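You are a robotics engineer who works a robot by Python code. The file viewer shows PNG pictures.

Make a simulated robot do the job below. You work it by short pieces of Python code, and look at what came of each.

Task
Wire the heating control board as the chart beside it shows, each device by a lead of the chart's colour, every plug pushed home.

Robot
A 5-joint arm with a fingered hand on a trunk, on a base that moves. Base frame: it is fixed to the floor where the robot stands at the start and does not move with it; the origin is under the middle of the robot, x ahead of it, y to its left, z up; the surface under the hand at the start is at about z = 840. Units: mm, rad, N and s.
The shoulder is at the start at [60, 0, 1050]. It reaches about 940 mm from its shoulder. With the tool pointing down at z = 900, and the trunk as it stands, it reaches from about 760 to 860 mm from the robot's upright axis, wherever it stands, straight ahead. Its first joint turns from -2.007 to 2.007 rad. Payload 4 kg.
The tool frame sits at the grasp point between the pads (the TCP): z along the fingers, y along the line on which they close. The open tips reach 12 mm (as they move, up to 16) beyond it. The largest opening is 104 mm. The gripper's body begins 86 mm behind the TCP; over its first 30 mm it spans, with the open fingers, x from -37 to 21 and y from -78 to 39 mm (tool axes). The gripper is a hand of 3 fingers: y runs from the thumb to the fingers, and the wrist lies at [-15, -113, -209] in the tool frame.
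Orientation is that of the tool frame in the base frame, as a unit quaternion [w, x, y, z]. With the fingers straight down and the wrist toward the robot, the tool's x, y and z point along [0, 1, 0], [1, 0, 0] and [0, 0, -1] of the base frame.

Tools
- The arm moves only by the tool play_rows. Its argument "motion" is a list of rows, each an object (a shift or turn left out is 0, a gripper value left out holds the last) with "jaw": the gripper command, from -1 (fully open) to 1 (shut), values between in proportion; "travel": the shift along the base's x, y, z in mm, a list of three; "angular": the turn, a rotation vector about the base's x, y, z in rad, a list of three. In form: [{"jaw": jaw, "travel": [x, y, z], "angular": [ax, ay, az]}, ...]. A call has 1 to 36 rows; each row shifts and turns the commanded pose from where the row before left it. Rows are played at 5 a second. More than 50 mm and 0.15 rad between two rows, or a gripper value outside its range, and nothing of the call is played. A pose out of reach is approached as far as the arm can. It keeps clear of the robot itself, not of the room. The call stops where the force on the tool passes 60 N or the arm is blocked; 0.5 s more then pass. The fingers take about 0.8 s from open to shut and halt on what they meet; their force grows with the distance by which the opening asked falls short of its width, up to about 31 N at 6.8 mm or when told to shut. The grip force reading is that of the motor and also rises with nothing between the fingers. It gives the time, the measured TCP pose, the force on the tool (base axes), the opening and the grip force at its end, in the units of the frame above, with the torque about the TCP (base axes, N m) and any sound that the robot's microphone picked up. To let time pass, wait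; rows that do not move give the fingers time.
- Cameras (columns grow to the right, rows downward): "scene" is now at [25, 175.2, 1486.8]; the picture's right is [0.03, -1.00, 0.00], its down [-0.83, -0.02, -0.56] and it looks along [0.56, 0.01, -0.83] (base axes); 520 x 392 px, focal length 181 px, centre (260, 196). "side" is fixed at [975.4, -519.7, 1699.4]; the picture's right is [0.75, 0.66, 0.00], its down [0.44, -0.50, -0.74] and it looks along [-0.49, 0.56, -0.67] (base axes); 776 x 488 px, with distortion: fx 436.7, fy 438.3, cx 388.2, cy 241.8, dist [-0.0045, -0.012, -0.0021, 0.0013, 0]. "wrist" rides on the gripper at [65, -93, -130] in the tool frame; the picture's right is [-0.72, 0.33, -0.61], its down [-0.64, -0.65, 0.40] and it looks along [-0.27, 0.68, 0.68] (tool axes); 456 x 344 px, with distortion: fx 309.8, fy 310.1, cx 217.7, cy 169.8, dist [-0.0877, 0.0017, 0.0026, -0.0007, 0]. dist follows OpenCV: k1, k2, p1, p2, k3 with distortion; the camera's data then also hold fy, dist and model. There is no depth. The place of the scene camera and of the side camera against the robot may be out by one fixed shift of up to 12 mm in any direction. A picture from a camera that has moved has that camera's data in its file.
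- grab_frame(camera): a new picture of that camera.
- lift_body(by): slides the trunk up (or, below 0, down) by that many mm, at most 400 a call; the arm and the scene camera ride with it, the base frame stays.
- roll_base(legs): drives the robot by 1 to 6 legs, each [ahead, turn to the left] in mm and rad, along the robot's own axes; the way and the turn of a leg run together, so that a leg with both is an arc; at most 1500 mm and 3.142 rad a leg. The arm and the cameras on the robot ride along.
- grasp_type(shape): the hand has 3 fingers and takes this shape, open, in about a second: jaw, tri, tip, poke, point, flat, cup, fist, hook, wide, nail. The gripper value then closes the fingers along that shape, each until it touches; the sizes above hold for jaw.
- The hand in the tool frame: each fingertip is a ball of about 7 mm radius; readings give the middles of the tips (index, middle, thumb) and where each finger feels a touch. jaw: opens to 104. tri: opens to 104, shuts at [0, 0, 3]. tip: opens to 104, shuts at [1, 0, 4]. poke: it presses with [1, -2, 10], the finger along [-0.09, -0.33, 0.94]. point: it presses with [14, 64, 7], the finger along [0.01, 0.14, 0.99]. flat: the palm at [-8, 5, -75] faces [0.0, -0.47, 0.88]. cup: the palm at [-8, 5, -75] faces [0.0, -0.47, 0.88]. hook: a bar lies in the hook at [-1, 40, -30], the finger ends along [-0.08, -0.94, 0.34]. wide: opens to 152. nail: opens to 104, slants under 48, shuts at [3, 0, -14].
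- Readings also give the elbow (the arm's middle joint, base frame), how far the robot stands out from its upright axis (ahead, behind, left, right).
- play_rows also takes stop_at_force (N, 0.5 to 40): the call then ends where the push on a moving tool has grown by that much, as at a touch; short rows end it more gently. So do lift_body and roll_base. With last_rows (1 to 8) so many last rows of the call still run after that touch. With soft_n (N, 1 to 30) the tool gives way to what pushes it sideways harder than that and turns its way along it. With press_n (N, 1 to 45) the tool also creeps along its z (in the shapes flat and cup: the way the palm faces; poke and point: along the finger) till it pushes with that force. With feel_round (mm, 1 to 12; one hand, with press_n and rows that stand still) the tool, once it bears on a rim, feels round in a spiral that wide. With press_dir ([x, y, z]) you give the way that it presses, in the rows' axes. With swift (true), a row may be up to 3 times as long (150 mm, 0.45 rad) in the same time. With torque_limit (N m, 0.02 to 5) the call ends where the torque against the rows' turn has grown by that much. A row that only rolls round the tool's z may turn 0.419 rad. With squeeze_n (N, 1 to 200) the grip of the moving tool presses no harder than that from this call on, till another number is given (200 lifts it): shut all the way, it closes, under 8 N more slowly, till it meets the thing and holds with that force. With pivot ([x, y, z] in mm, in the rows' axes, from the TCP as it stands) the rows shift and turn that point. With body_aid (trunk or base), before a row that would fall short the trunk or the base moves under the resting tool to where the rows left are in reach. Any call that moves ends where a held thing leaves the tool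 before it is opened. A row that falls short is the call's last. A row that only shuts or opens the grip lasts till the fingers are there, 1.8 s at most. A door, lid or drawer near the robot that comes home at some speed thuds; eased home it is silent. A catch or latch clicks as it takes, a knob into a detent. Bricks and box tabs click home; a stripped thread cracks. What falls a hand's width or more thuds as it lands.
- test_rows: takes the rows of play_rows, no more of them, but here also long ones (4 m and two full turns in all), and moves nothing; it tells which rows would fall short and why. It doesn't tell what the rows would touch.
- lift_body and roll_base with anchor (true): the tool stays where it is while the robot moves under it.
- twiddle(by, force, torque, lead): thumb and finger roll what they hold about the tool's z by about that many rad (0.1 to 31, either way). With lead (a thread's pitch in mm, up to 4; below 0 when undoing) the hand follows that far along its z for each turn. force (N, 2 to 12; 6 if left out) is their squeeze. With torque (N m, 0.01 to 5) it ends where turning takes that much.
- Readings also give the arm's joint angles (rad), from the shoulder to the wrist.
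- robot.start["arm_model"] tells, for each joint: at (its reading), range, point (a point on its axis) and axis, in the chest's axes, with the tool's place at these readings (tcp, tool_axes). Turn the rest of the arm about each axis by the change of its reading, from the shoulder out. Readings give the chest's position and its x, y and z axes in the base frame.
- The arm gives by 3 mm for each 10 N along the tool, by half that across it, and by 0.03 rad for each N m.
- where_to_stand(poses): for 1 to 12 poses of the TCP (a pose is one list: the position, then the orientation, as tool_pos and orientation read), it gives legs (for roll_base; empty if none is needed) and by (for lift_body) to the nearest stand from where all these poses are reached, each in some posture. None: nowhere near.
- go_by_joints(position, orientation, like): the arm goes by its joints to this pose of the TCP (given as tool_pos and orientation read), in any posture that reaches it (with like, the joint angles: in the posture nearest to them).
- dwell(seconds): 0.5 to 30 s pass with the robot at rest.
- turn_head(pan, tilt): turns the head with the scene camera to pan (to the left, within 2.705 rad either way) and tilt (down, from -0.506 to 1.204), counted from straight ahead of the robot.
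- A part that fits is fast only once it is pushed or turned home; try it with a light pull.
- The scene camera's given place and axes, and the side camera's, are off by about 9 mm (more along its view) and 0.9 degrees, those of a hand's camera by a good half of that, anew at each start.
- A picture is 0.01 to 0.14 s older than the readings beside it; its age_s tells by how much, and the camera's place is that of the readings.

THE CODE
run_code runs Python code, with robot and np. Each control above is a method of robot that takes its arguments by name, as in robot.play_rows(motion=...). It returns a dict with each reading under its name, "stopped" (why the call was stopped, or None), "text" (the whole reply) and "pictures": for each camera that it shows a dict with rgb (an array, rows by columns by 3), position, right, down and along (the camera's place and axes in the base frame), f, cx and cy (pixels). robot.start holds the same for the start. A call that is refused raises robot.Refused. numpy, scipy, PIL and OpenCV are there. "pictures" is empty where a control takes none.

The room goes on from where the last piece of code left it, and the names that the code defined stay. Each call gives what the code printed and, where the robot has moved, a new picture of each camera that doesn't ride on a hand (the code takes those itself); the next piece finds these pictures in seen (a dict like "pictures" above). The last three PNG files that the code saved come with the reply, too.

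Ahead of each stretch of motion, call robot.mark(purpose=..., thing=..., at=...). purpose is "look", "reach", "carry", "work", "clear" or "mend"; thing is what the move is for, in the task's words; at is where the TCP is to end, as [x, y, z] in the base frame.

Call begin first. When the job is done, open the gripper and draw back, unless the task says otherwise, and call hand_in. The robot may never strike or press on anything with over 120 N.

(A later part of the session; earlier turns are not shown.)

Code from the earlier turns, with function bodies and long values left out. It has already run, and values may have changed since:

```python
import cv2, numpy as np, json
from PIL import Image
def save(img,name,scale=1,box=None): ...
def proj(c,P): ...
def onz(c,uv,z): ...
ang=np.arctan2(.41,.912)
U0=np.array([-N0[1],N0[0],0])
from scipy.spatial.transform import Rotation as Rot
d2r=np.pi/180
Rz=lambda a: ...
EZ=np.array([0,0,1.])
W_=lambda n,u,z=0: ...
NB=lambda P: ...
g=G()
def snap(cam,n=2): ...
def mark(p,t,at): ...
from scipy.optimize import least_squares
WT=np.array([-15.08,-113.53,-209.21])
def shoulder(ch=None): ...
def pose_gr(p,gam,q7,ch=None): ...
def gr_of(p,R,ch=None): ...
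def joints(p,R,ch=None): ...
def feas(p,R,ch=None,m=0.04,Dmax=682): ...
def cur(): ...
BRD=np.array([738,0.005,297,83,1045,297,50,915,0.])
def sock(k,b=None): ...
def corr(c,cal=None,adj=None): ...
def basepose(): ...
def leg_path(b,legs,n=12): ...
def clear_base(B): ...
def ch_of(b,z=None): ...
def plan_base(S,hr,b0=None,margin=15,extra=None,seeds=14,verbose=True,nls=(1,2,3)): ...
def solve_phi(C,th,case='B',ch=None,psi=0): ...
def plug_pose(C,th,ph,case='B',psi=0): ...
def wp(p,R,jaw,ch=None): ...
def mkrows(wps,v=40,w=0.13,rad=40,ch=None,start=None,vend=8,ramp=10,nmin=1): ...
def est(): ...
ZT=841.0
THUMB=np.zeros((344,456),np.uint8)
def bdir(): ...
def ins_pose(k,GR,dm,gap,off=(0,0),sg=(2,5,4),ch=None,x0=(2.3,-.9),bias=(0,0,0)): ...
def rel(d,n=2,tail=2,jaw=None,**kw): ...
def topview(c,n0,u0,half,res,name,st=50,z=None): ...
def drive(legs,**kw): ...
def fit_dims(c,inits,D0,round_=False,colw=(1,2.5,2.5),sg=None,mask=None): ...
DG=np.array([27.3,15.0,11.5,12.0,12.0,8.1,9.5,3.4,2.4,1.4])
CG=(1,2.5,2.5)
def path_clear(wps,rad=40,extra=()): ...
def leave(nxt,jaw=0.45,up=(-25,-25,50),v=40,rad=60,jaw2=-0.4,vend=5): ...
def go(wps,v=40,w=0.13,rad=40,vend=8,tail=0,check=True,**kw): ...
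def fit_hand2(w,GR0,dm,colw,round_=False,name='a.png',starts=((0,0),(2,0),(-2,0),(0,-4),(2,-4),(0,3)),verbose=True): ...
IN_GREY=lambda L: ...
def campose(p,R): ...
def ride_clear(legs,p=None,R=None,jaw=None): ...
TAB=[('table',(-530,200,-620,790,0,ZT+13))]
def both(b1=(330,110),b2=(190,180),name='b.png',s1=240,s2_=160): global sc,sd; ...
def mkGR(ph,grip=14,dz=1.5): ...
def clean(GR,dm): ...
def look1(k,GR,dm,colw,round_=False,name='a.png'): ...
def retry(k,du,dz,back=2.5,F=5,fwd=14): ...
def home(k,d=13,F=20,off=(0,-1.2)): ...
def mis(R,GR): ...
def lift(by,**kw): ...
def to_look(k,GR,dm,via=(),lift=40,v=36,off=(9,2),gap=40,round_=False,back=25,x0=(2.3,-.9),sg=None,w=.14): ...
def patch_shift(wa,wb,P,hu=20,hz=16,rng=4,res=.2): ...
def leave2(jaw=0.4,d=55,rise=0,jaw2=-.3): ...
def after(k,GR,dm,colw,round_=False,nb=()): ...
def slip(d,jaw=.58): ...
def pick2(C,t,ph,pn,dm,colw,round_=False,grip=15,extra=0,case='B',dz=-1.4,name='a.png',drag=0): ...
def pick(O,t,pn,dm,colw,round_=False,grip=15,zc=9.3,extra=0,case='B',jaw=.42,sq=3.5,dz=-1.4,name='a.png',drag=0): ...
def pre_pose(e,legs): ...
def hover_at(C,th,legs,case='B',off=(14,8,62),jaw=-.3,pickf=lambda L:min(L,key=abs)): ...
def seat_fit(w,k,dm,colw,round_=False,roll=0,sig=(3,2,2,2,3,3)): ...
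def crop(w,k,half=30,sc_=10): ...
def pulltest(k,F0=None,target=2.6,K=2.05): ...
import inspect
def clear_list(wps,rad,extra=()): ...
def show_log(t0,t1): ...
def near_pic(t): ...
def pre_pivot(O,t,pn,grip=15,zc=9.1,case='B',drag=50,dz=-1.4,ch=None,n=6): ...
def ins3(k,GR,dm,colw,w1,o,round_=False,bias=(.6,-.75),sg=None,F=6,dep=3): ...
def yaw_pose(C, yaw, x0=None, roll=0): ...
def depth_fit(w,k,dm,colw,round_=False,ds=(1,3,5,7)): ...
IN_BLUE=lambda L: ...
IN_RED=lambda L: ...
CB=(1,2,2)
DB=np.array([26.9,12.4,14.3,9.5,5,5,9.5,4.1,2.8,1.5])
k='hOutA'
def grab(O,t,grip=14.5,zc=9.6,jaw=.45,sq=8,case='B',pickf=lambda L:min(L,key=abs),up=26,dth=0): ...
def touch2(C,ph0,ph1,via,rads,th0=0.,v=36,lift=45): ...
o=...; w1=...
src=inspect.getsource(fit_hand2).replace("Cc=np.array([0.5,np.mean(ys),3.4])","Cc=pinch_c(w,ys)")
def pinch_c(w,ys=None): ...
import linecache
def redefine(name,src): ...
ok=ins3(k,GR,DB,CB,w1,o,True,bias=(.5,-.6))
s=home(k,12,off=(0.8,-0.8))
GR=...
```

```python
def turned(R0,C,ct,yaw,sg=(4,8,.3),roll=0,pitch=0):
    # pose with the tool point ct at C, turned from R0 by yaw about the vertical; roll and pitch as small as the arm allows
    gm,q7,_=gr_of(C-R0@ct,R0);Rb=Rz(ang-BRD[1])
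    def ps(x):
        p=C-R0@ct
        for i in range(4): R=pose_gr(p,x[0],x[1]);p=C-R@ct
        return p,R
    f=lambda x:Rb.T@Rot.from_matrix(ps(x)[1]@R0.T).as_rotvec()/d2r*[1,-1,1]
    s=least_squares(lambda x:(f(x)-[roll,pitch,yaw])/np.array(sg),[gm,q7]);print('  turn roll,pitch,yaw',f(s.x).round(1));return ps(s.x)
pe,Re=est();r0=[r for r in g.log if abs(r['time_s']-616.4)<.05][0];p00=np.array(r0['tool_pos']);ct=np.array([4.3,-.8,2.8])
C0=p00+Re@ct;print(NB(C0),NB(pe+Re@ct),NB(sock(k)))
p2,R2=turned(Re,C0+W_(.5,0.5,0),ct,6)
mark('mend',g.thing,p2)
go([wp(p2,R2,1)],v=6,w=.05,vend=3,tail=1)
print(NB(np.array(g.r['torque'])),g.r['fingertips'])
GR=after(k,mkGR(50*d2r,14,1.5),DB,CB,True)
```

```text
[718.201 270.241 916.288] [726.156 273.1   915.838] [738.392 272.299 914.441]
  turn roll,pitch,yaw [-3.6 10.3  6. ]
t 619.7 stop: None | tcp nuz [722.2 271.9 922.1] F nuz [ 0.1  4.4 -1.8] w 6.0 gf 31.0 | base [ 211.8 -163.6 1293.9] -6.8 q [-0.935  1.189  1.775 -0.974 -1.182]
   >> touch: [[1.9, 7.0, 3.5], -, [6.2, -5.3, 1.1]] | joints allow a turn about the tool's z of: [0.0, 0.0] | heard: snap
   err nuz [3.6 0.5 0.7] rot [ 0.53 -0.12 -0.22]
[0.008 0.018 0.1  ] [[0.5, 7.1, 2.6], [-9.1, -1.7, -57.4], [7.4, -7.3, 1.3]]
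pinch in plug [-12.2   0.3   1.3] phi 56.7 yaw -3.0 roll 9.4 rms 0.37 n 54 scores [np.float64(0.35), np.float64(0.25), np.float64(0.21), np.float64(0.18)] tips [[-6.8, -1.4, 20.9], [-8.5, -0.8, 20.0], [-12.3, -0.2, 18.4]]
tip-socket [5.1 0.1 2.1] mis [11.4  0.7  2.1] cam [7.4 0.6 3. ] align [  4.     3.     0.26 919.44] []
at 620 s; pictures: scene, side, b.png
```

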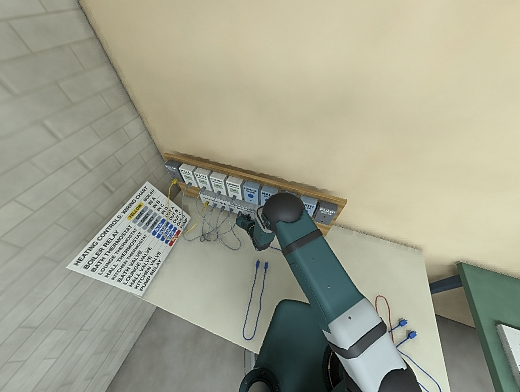

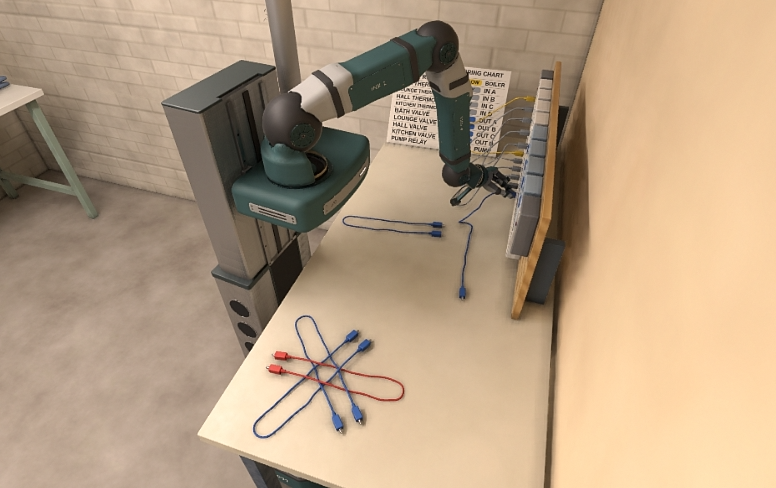

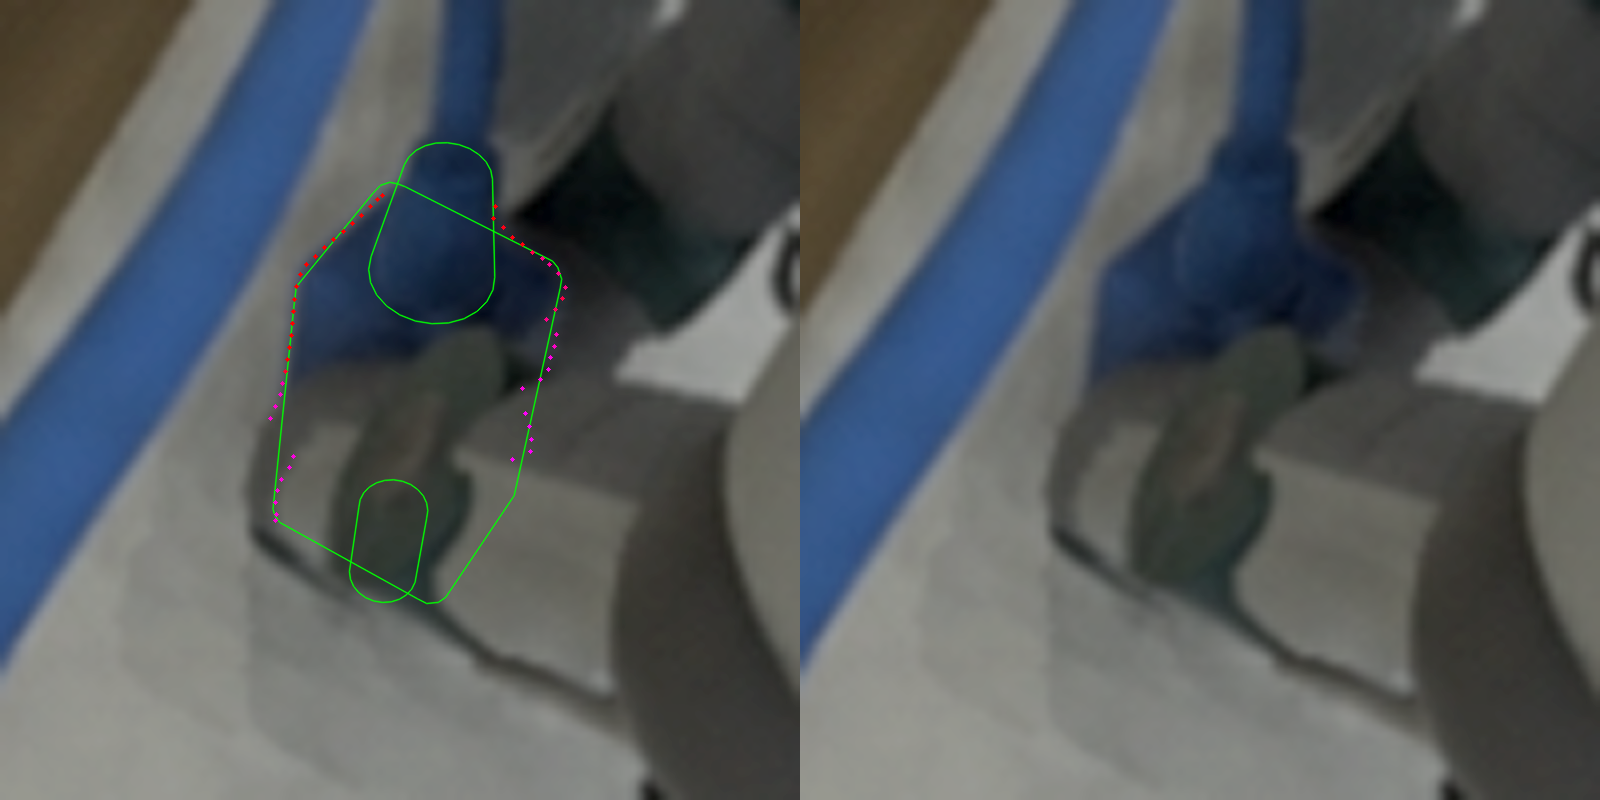

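```python
mark('work',g.thing,cur()[0]-bdir()*2);rel(-bdir()*1.5+U0*1.0,2,2)
w=leave(True,jaw=.48,jaw2=0.2,up=(-30,-30,46));Image.fromarray(seat_fit(w,k,DB,CB,True,roll=10*d2r,sig=(3,2,2,10,3,3))).save('a.png');save(w['rgb'],'b.png',2)
g.inside=IN_GREY;seat_fit(w,'hInD',DG,CG);g.inside=IN_BLUE
```

```text
t 620.6 stop: None | tcp nuz [722.  272.2 922.1] F nuz [ 3.6  3.6 -2.3] w 6.0 gf 31.0 | base [ 211.9 -163.9 1293.9] -6.8 q [-0.935  1.189  1.775 -0.974 -1.182]
   >> mean force: [1.49, 4.07, -2.17] | touch: [[2.3, 7.1, 3.1], -, [5.3, -5.4, 0.9]] | joints allow a turn about the tool's z of: [0.0, 0.0]
   mean F nuz [ 3.03  3.1  -2.17]
t 624.2 stop: None | tcp nuz [690.7 241.6 967.6] F nuz [ 1.   0.5 -0.1] w 41.1 gf 0.1 | base [ 209.2 -163.6 1294.3] -6.8 q [-0.941  1.025  2.011 -1.045 -1.185]
   >> joints allow a turn about the tool's z of: [0.0, 0.0]
   err nuz [-0.6 -0.1 -1.2] rot [-0.06 -0.12  0.28]
hOutA offset [ 0.7  0.8  2.   5.6 -1.6 -2.1] rms 0.15
hInD offset [ 0.9 -0.7  2.5  1.8 -0.7  0.1] rms 0.21
at 624 s; pictures: scene, side, a.png, b.png
```

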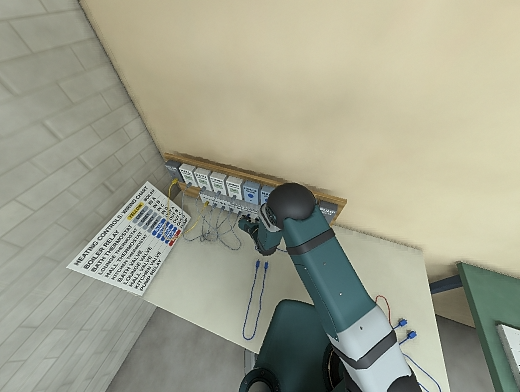

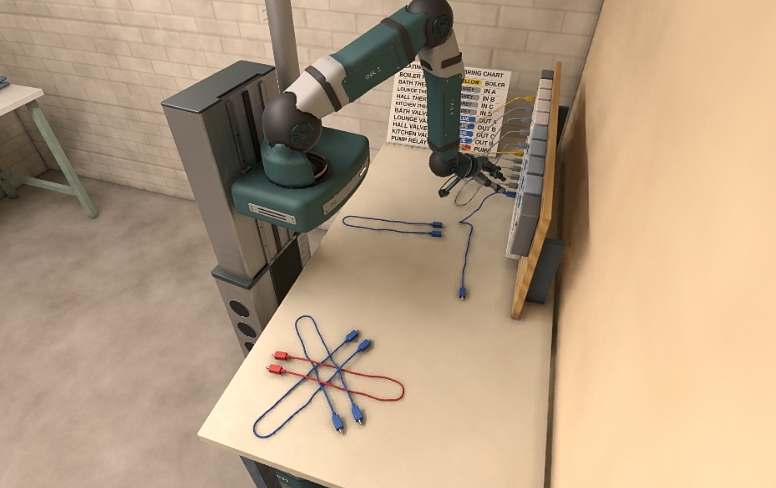

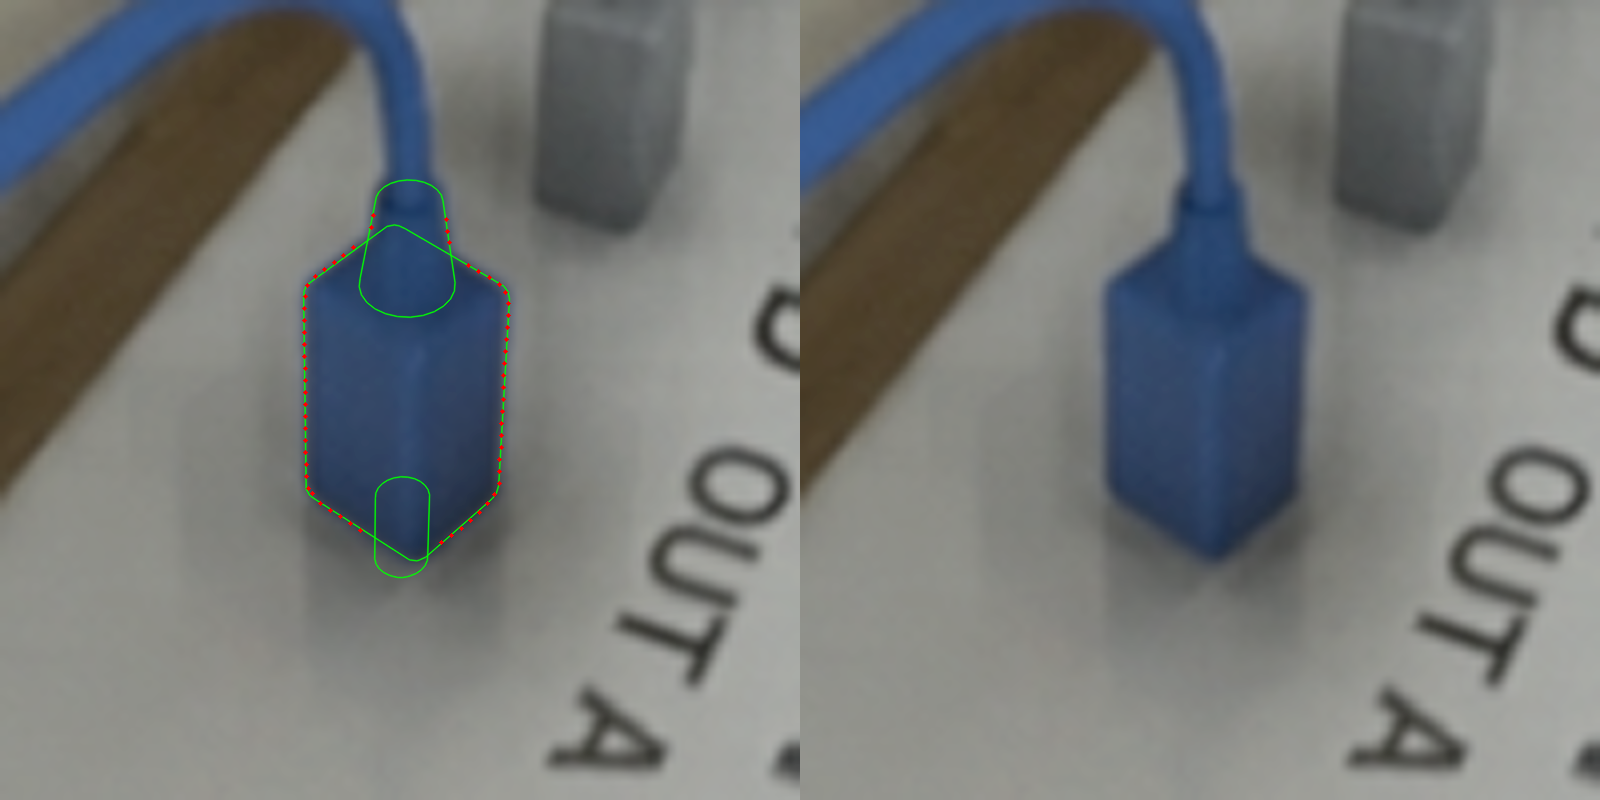

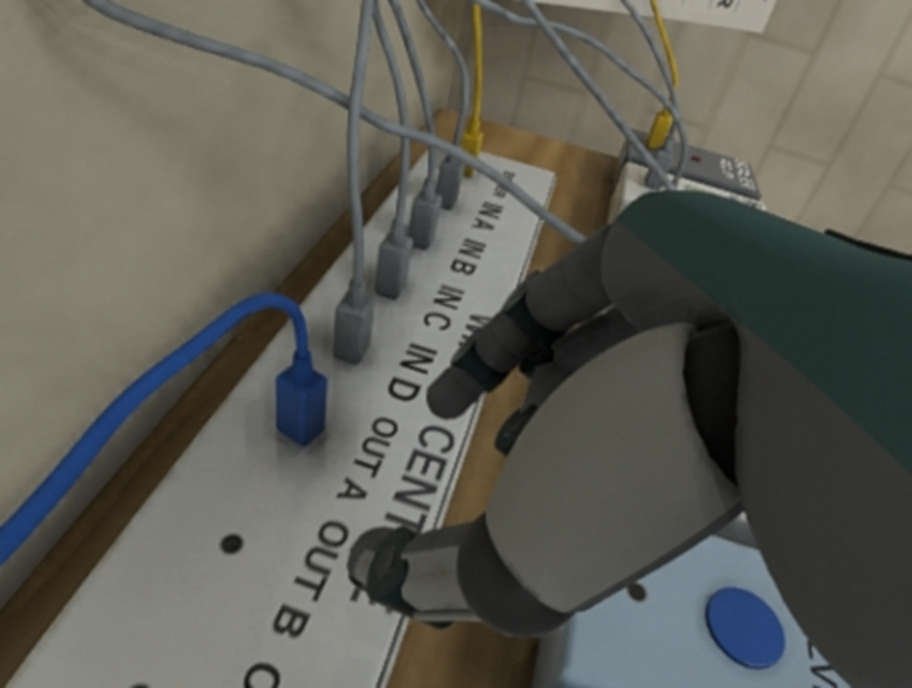

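```python
g.ab=(0,0,0)
if 'ins_pose0' not in globals(): ins_pose0=ins_pose
def ins_pose(k,GR,dm,gap,off=(0,0),sg=(2,5,4),ch=None,x0=(2.3,-.9),bias=None): return ins_pose0(k,GR,dm,gap,off,sg,ch,x0,np.array(g.ab if bias is None else bias))
sd=snap('side',2);sc=snap('scene',2)
a=topview(sd,560,100,160,.36,None,z=ZT+7);b=topview(sc,560,100,160,.36,None,z=ZT+7);Image.fromarray(np.hstack([a,b])).save('a.png')
def wr(p,R,ch=None): return round(float(np.linalg.norm((p+R@WT-shoulder(ch))[:2])))
for n_,u_ in ((527,148),(533,104)):
  for t_ in (8,4,0,-4,-8):
    C=W_(n_,u_,ZT+9.6);ph=solve_phi(C,t_*d2r)[0];p,R=plug_pose(C,t_*d2r,ph);ph_=p-R@np.array([14,8,45.]);print(n_,t_,round(ph/d2r),feas(p,R),wr(p,R),joints(p,R)[0].round(2),'hover',wr(ph_,R))
```

```text
527 8 46 True 230 [-1.07  1.3   2.25 -1.39 -1.04] hover 209
527 4 39 True 245 [-1.06  1.24  2.26 -1.26 -0.94] hover 227
527 0 34 True 256 [-1.05  1.19  2.26 -1.16 -0.84] hover 242
527 -4 29 True 266 [-1.04  1.16  2.25 -1.07 -0.75] hover 254
527 -8 25 True 274 [-1.04  1.14  2.25 -1.01 -0.66] hover 264
533 8 55 True 182 [-1.    1.44  2.28 -1.67 -1.18] hover 155
533 4 47 True 199 [-0.99  1.34  2.31 -1.5  -1.06] hover 177
533 0 40 True 213 [-0.98  1.27  2.32 -1.37 -0.95] hover 196
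533 -4 35 True 226 [-0.97  1.22  2.33 -1.26 -0.86] hover 211
533 -8 30 True 236 [-0.96  1.19  2.32 -1.18 -0.77] hover 223
at 624 s; pictures: a.png
```

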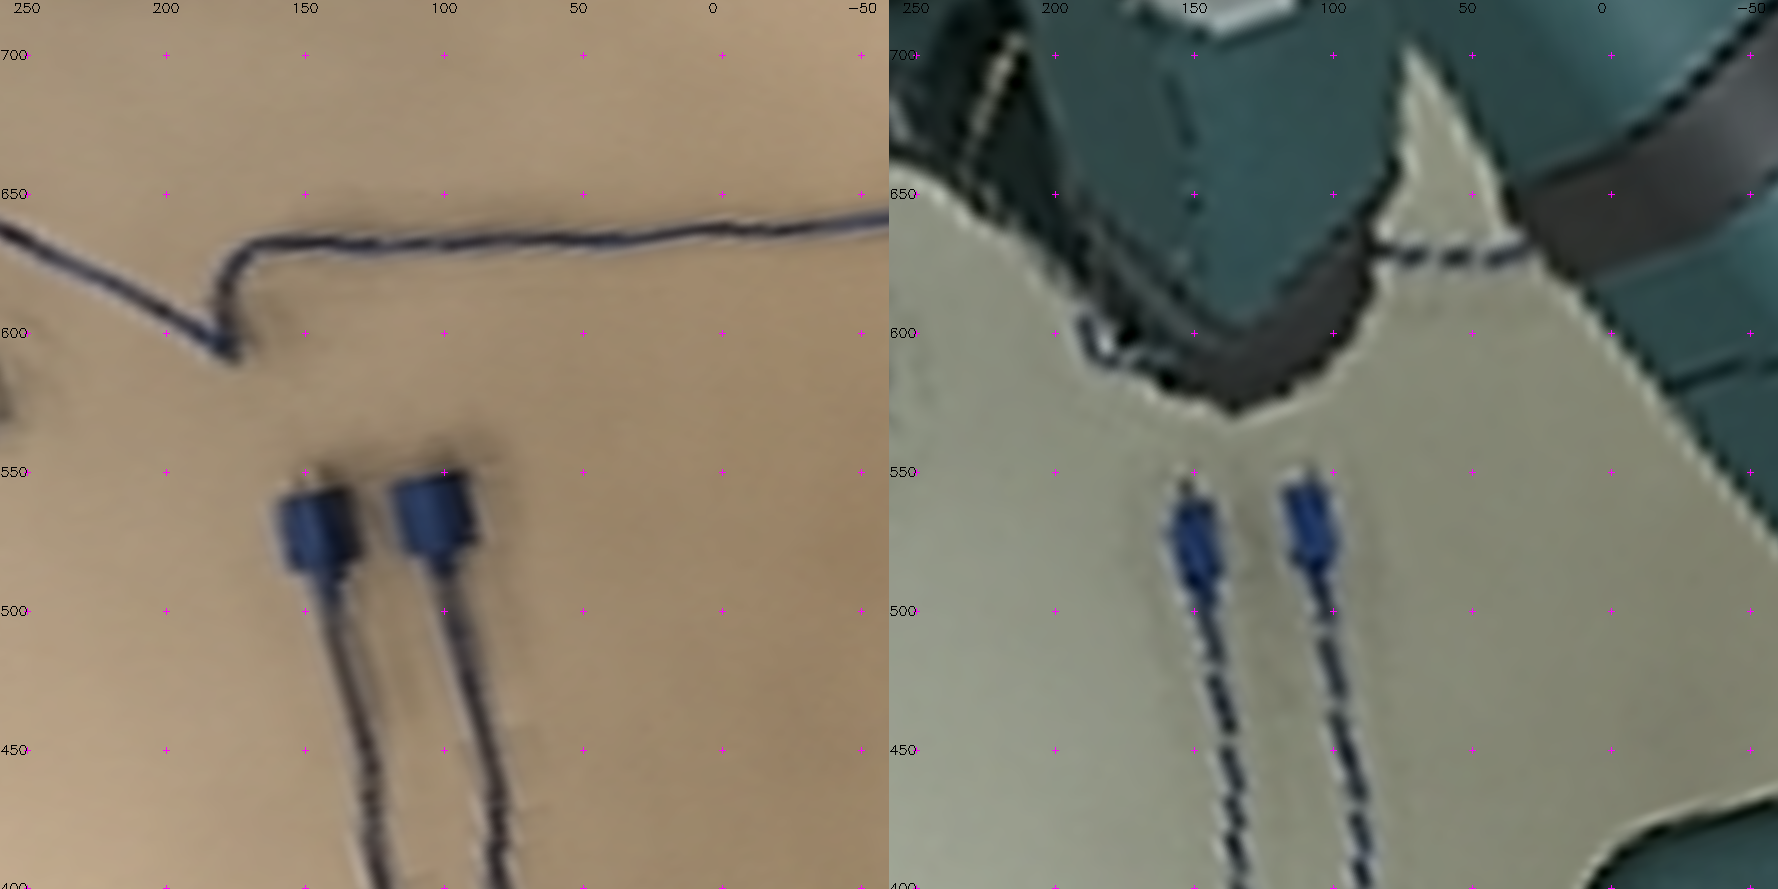

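```python
def try_pose(p,R,via=()):
    rows,poses=mkrows(list(via)+[wp(p,R,0.4)],48,.14,40,start=est());t=robot.test_rows(motion=rows[:36])['text'];return 'ok' if 'every row is in reach' in t else t[:260]
for n_,u_,ts in ((527,149,(8,4)),(533,106,(8,4,0,-4,-8))):
  for t_ in ts:
    C=W_(n_,u_,ZT+9.6);ph=solve_phi(C,t_*d2r)[0];p,R=plug_pose(C,t_*d2r,ph);print(n_,t_,round(ph/d2r),wr(p,R),try_pose(p,R,[wp(p+EZ*45,R,.4)]))
```

```text
527 8 46 232 would fall short: row 5, 6 (row 5: the arm would meet the robot's body; short by 11.0 mm and 0.017 rad; no clear posture reaches the last pose from here; with body_aid the robot looks for a place from which the rows are in reach)
fingertips at the last pose, a
527 4 39 246 would fall short: row 6 (row 6: the arm would meet the robot's body; short by 29.0 mm and 0.035 rad; no clear posture reaches the last pose from here; with body_aid the robot looks for a place from which the rows are in reach)
fingertips at the last pose, as n
533 8 55 184 would fall short: row 5, 6 (row 5: the arm would meet the robot's body; short by 33.0 mm and 0.017 rad; no clear posture reaches the last pose from here; with body_aid the robot looks for a place from which the rows are in reach)
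fingertips at the last pose, a
533 4 46 201 would fall short: row 5, 6 (row 5: the arm would meet the robot's body; short by 22.0 mm and 0.017 rad; no clear posture reaches the last pose from here; with body_aid the robot looks for a place from which the rows are in reach)
fingertips at the last pose, a
533 0 40 216 would fall short: row 5, 6 (row 5: the arm would meet the robot's body; short by 22.0 mm and 0.035 rad; no clear posture reaches the last pose from here; with body_aid the robot looks for a place from which the rows are in reach)
fingertips at the last pose, a
533 -4 35 228 would fall short: row 5, 6 (row 5: the arm would meet the robot's body; short by 11.0 mm and 0.017 rad; another posture of the arm reaches the last pose; with body_aid the robot looks for a place from which the rows are in reach)
fingertips at the last pose, a
533 -8 30 238 would fall short: row 6 (row 6: the arm would meet the robot's body; short by 20.0 mm and 0.035 rad; another posture of the arm reaches the last pose; with body_aid the robot looks for a place from which the rows are in reach)
fingertips at the last pose, as n
at 624 s; pictures: scene, side
```

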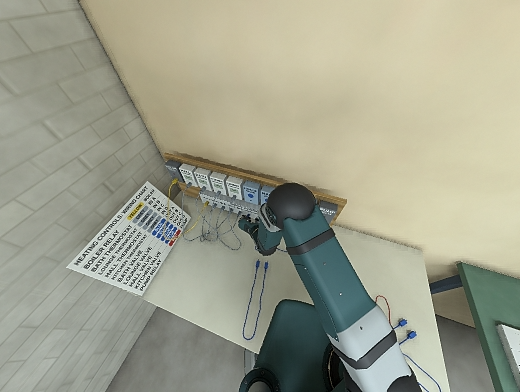

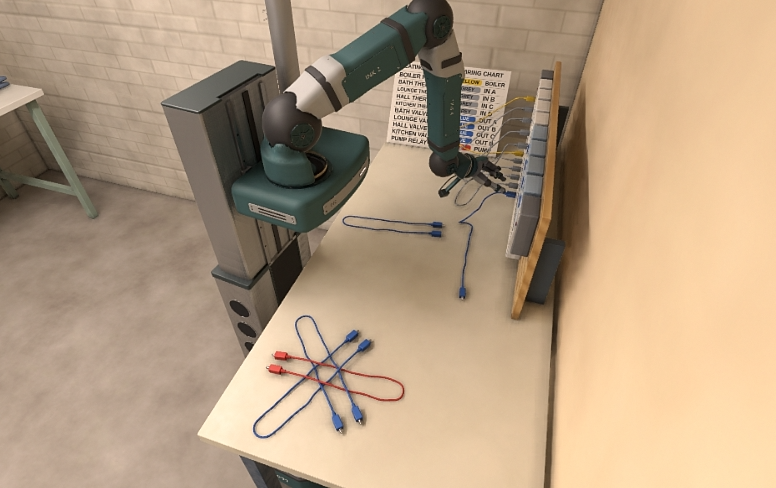

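```python
for h in (-7,-20,-30,-40):
    for u_ in (-165,-200,-230,-260,-300):
        n_=235
        while clear_base(np.array([[n_,u_,h*d2r]]))[0]<18: n_-=3
        ch=ch_of(np.array([n_,u_,h*d2r]));o=[]
        for C in (W_(527,149,ZT+9.6),W_(533,106,ZT+9.6)):
            ph=solve_phi(C,6*d2r,'B',ch)
            if ph: p,R=plug_pose(C,6*d2r,ph[0]);o.append((round(ph[0]/d2r),wr(p,R,ch),round(joints(p,R,ch)[0][0]/d2r)))
        print(h,u_,n_,NB(shoulder(ch)).round()[:2],o)
```

```text
-7 -165 220 [ 280. -172.] [(40, 238, -62), (48, 193, -59)]
-7 -200 160 [ 220. -207.] [(46, 290, -59), (55, 245, -56)]
-7 -230 88 [ 148. -237.] [(55, 343, -56), (67, 297, -52)]
-7 -260 43 [ 103. -267.] [(59, 389, -54), (72, 344, -51)]
-7 -300 -2 [  58. -307.] [(60, 446, -54), (74, 403, -51)]
-20 -165 190 [ 246. -186.] [(44, 260, -73), (53, 214, -69)]
-20 -200 160 [ 216. -221.] [(45, 305, -73), (53, 261, -69)]
-20 -230 88 [ 144. -251.] [(53, 358, -69), (64, 313, -66)]
-20 -260 43 [  99. -281.] [(57, 404, -68), (68, 360, -65)]
-20 -300 -2 [  54. -321.] [(59, 461, -67), (70, 418, -65)]
-30 -165 163 [ 215. -195.] [(49, 278, -81), (59, 232, -77)]
-30 -200 160 [ 212. -230.] [(44, 316, -83), (52, 272, -80)]
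-30 -230 88 [ 140. -260.] [(53, 369, -79), (63, 325, -76)]
-30 -260 43 [  95. -290.] [(56, 415, -78), (67, 372, -75)]
-30 -300 -2 [  50. -330.] [(58, 472, -78), (68, 430, -75)]
-40 -165 142 [ 188. -204.] [(53, 295, -89), (64, 248, -86)]
-40 -200 142 [ 188. -239.] [(47, 332, -92), (56, 288, -88)]
-40 -230 88 [ 134. -269.] [(52, 380, -90), (62, 336, -86)]
-40 -260 43 [  89. -299.] [(56, 426, -88), (66, 383, -85)]
-40 -300 -2 [  44. -339.] [(58, 483, -88), (68, 441, -85)]
at 624 s; pictures: none, as the robot has not moved
```

```python
legs=plan_base(np.array([208,-226]),(-32,-12),margin=12)
p,R=cur();print(ride_clear(legs))
ch=ch_of(leg_path(basepose(),legs,1)[-1])
for C in (W_(527,149,ZT+9.6),W_(533,106,ZT+9.6)):
    for t_ in (8,4):
        ph=solve_phi(C,t_*d2r,'B',ch);p_,R_=plug_pose(C,t_*d2r,ph[0]);print(round(ph[0]/d2r),wr(p_,R_,ch),joints(p_,R_,ch))
print(np.round(leg_path(basepose(),legs,4)*[1,1,1/d2r]))
```

```text
legs [[-213.0, -0.017], [170.5, -0.424]] cost 6.7 end [ 157. -194.] -32.0 clear 22.0
((-8.0, 'hub', array([  3.,  36., -13.])), array([765., -33., 968.]))
50 305 (array([-1.479,  1.281,  2.053, -1.218, -1.097]), 423.46206375957905)
42 321 (array([-1.472,  1.223,  2.055, -1.074, -0.985]), 422.90040422783005)
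59 259 (array([-1.421,  1.383,  2.094, -1.481, -1.222]), 411.96450846026244)
49 278 (array([-1.412,  1.288,  2.123, -1.291, -1.091]), 403.74730349451903)
[[ 209. -164.   -7.]
 [ 156. -157.   -7.]
 [ 104. -151.   -7.]
 [  51. -144.   -8.]
 [  -2. -137.   -8.]
 [  40. -145.  -14.]
 [  81. -157.  -20.]
 [ 120. -174.  -26.]
 [ 157. -194.  -32.]]
at 624 s; pictures: none, as the robot has not moved
```

```python
C=W_(527,149,ZT+9.6);th=7*d2r;g.thing='blue lead';mark('reach',g.thing,C)
print(ride_clear(legs[:1]));drive(legs[:1])
l2=plan_base(np.array([208,-226]),(-33,-25),margin=12,nls=(1,)) or [legs[1]]
e=pre_pose(hover_at(C,th,l2,off=(6,-4,52),jaw=-.1),l2);print(NB(e[0]).round(),ride_clear(l2,e[0],pose_gr(*e[:3]),-.1))
p,R=cur();wps=[(e[0]+EZ*45,)+e[1:],e];print(path_clear(wps,40,TAB))
go(wps,v=44,w=.145,rad=40,vend=10)
drive(l2)
w=snap('wrist',2);save(w['rgb'],'b.png',2)
xs,dm_=fit_dims(corr(w),[(540,150,8*d2r)],DB,True,colw=CB,sg=np.array([1,2,2,.01,.01,.5,.5,.3,.3,.3]),mask=THUMB*0)
```

```text
((34.4, 'hub', array([  0., -27.,   3.])), array([486., 260., 968.]))
t 626.1 stop: None | tcp nuz [486.7 260.8 969.1] F nuz [-0.2 -0.2  0.2] w 41.1 gf 0.1 | base [   1.9 -137.8 1293.6] -7.7 q [-0.941  1.026  2.009 -1.045 -1.185]
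legs [[166.5, -0.427]] cost 3.3 end [ 157. -194.] -32.1 clear 21.0
phi 48 joints (array([-1.479,  1.262,  2.057, -1.178, -1.067]), 422.36017449472325) wrist r 309.0
[163. 313. 893.] ((230.2, 'hub', array([  0., -35.,   3.])), array([490., 150., 893.]))
(36.0, 'table', array([  0., -35.,   3.]))
t 628.8 stop: None | tcp nuz [163.6 312.7 891.6] F nuz [ 0.7  0.3 -0.5] w 56.4 gf 0.1 | base [   1.5 -137.7 1294. ] -7.7 q [-1.536  1.147  2.21  -1.215 -1.066]
   >> joints allow a turn about the tool's z of: [0.0, 0.0]
   err nuz [ 0.9 -0.2 -1.1] rot [-0.17  0.07 -0.04]
t 630.4 stop: None | tcp nuz [486.1 153.  892.9] F nuz [0.1 0.6 0.7] w 56.4 gf 0.1 | base [ 158.  -192.4 1292.6] -31.3 q [-1.538  1.145  2.211 -1.215 -1.065]
[543.259 152.277   0.161   0.043] [27.406 14.44  12.565  9.5    5.     5.     9.5    4.1    2.8    1.508]
at 630 s; pictures: scene, side, b.png, a.png
```

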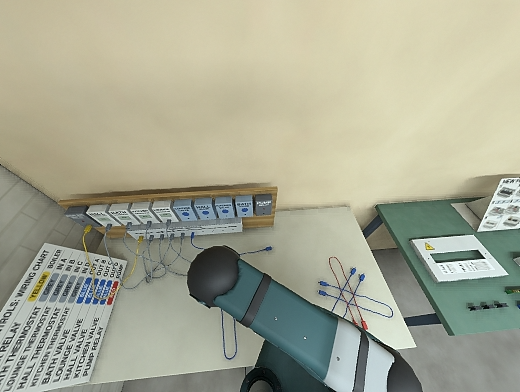

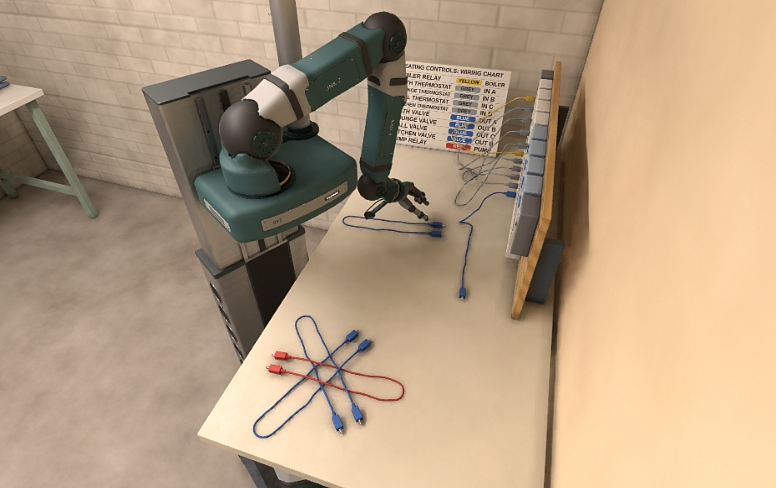

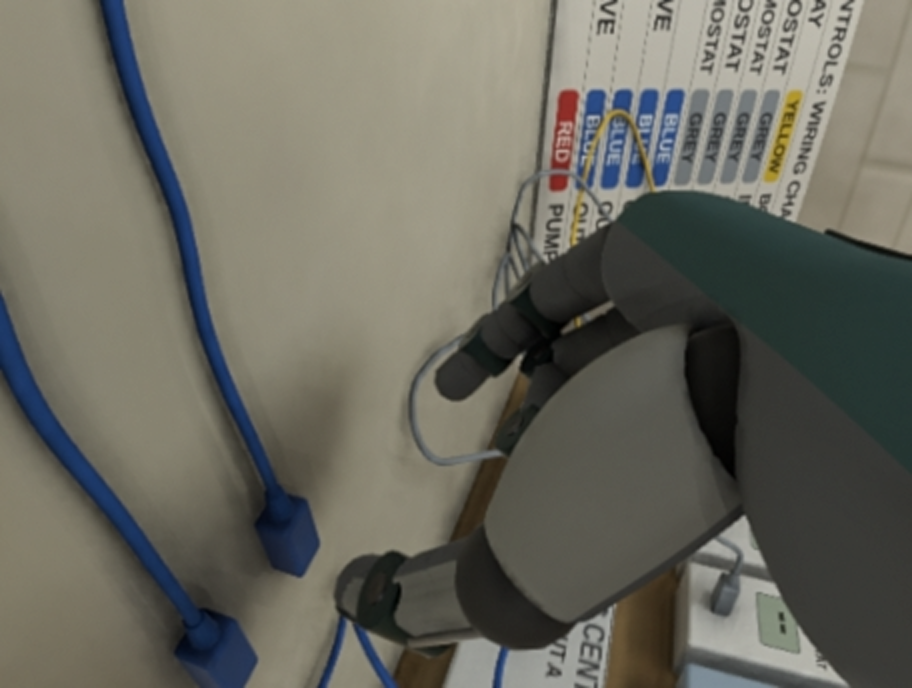

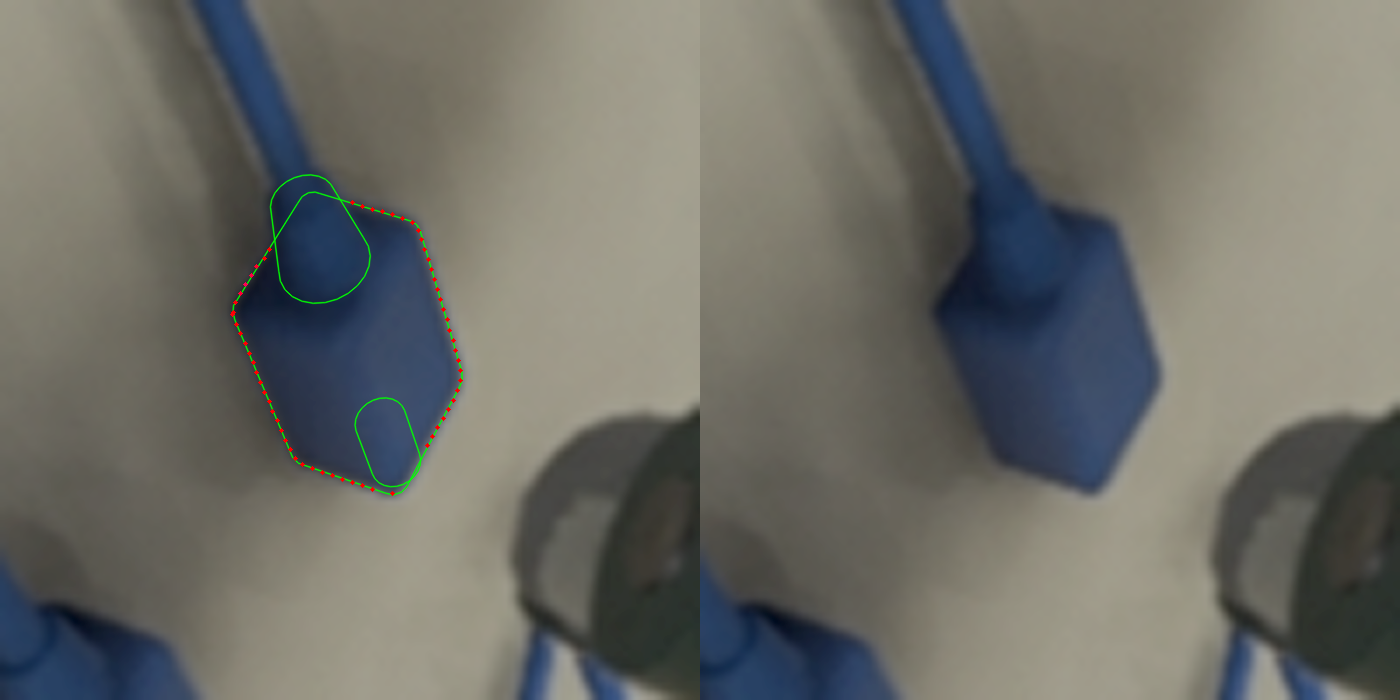

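```python
DBS=np.array([27,12.45,14.4,9.5,5,5,9.5,4.1,2.8,1.5]);DBF=np.array([27,14.4,12.45,9.5,5,5,9.5,4.1,2.8,1.5])
O=W_(xs[0],xs[1],ZT+6.3);t=xs[2];k='hOutB';dm=DBF
C,ph=grab(O,t,grip=14.5,zc=8.9,jaw=.43,sq=12,dth=-2.5*d2r,up=20)
w=snap('wrist',1);GR=fit_hand2(w,mkGR(ph,14.5,2.3),dm,CB,True,starts=((0,0),(0,-3),(2,0),(-2,0)))
g.ab=(0,0,3.5)
to_look(k,clean(GR,dm),dm,lift=45,back=30,round_=True,v=34)
w1,GR,o=look1(k,GR,dm,CB,True);g.w1=w1;print(o,g.r['gripper_force']);save(w1['rgb'],'b.png',2)
```

```text
pick phi 47.263564108508504
t 632.1 stop: None | tcp nuz [527.2 151.5 852.3] F nuz [-0.6  0.5  0.4] w 29.1 gf 0.1 | base [ 159.1 -192.7 1294. ] -31.4 q [-1.464  1.264  2.056 -1.176 -1.063]
   >> joints allow a turn about the tool's z of: [0.0, 0.0]
   err nuz [ 0.4  0.8 -0.2] rot [ 0.07 -0.12  0.16]
t 633.6 stop: None | tcp nuz [527.2 151.5 852.3] F nuz [-0.1  0.5 -0.6] w 10.1 gf 11.4 | base [ 159.1 -192.7 1294. ] -31.4 q [-1.466  1.264  2.056 -1.176 -1.063]
   >> mean force: [-0.12, 0.01, 0.0] | touch: [[0.7, 8.0, 3.7], -, [-0.2, -7.2, 2.6]] | joints allow a turn about the tool's z of: [0.0, 0.0]
pinch in plug [-9.3 -0.2  1.7] phi 47.0 yaw 0.9 roll -1.2 rms 0.17 n 51 scores [np.float64(0.75), np.float64(0.74), np.float64(0.74), np.float64(0.72)] tips [[-11.5, 0.2, 18.5], [-11.6, 0.2, 18.6], [-11.6, 0.2, 18.6]]
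clear (50.4, 'hub', array([  0., -14.,   3.])) mis [-4.7  0.   3.5]
t 635.7 stop: None | tcp nuz [676.3 229.  920.5] F nuz [-0.7  0.3  0.3] w 10.6 gf 11.9 | base [ 159.  -192.8 1294. ] -31.4 q [-1.36   1.129  1.663 -0.579 -1.126]
   >> touch: [[-0.3, 8.2, 4.0], -, [-0.3, -7.4, 3.2]] | joints allow a turn about the tool's z of: [0.0, 0.0]
   err nuz [-0.3 -1.7 -0.2] rot [-0.05  0.42 -0.18]
pinch in plug [-8.8  0.1  1.8] phi 46.0 yaw 0.7 roll 0.2 rms 0.20 n 51 scores [np.float64(0.78), np.float64(0.77), np.float64(0.77)] tips [[-11.5, -0.2, 18.1], [-11.7, -0.2, 18.3], [-11.4, -0.1, 18.0]]
    hOutB du -1.3 dz 1.1 area 37 size 7.0 x 6.8 True
  tip-model [-39.3   7.1   1.8] mis [-4.7  0.6  3.4]
[-1.295  1.12 ] 11.9
at 636 s; pictures: scene, side, a.png, b.png
```

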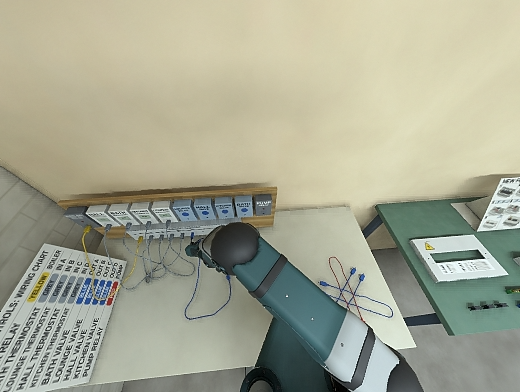

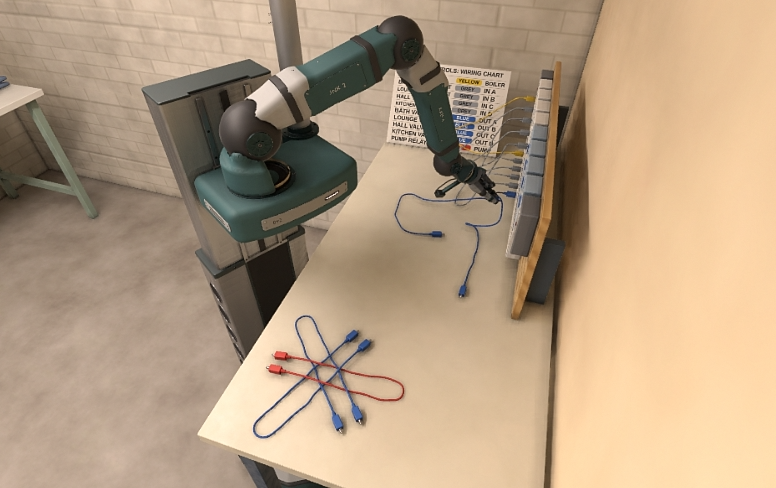

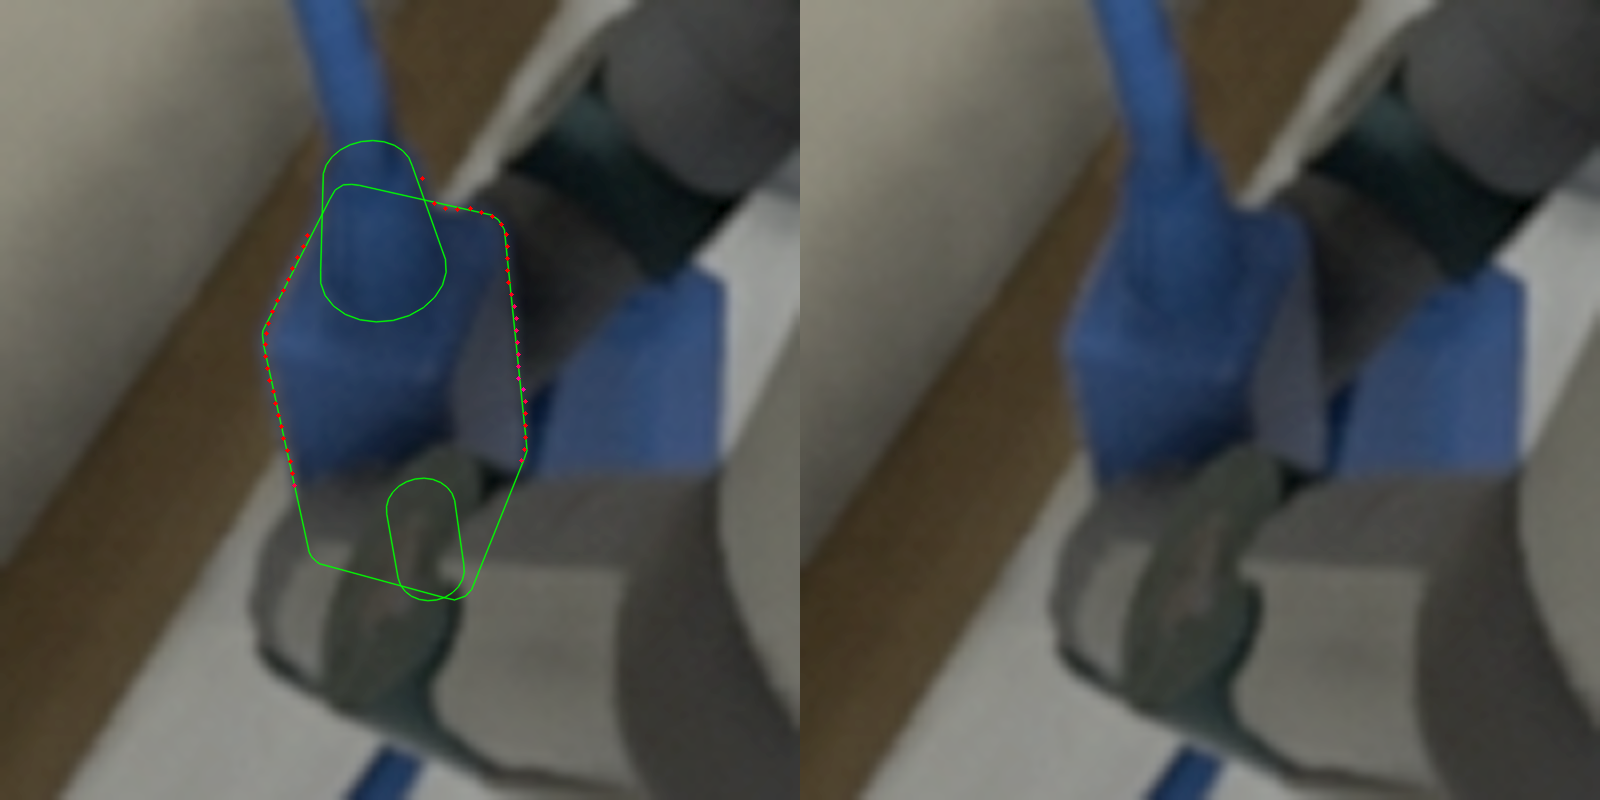

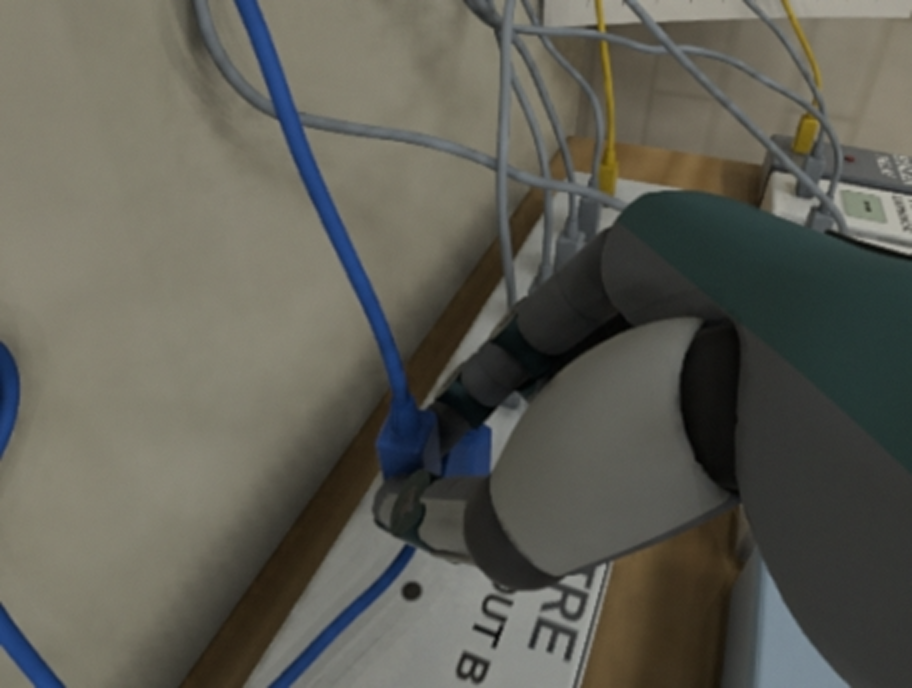

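```python
both((450,165),(170,215),name='c.png',s1=80,s2_=70)
c=corr(w1);cs=corr(sd)
for px in [(205,274),(190,291),(170,310),(140,343)]:
    print(px,[ (d_,NB(c['position']+(lambda v:v/ (v@c['along']))(onz(c,np.array(px,float),800)-c['position'])*d_).round().tolist()) for d_ in (150,165,180)])
im=cv2.resize(sd['rgb'][165:245,450:530],None,fx=11,fy=11,interpolation=cv2.INTER_CUBIC)
for px,col in zip([(205,274),(190,291),(170,310),(140,343)],[(255,0,0),(0,255,0),(255,255,0),(255,0,255)]):
    v=onz(c,np.array(px,float),800)-c['position'];v/=v@c['along']
    for d_ in range(120,200,10):
        uv=proj(cs,c['position']+v*d_)[0];cv2.circle(im,(int((uv[0]-450+.5)*11),int((uv[1]-165+.5)*11)),2 if d_%50 else 4,col,-1)
Image.fromarray(im).save('a.png')
```

```text
(205, 274) [(150, [678.0, 204.0, 928.0]), (165, [691.0, 211.0, 923.0]), (180, [705.0, 218.0, 919.0])]
(190, 291) [(150, [684.0, 196.0, 923.0]), (165, [698.0, 202.0, 918.0]), (180, [712.0, 208.0, 913.0])]
(170, 310) [(150, [691.0, 186.0, 916.0]), (165, [706.0, 191.0, 911.0]), (180, [721.0, 196.0, 905.0])]
(140, 343) [(150, [704.0, 169.0, 906.0]), (165, [720.0, 173.0, 900.0]), (180, [736.0, 177.0, 893.0])]
at 636 s; pictures: c.png, a.png
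```

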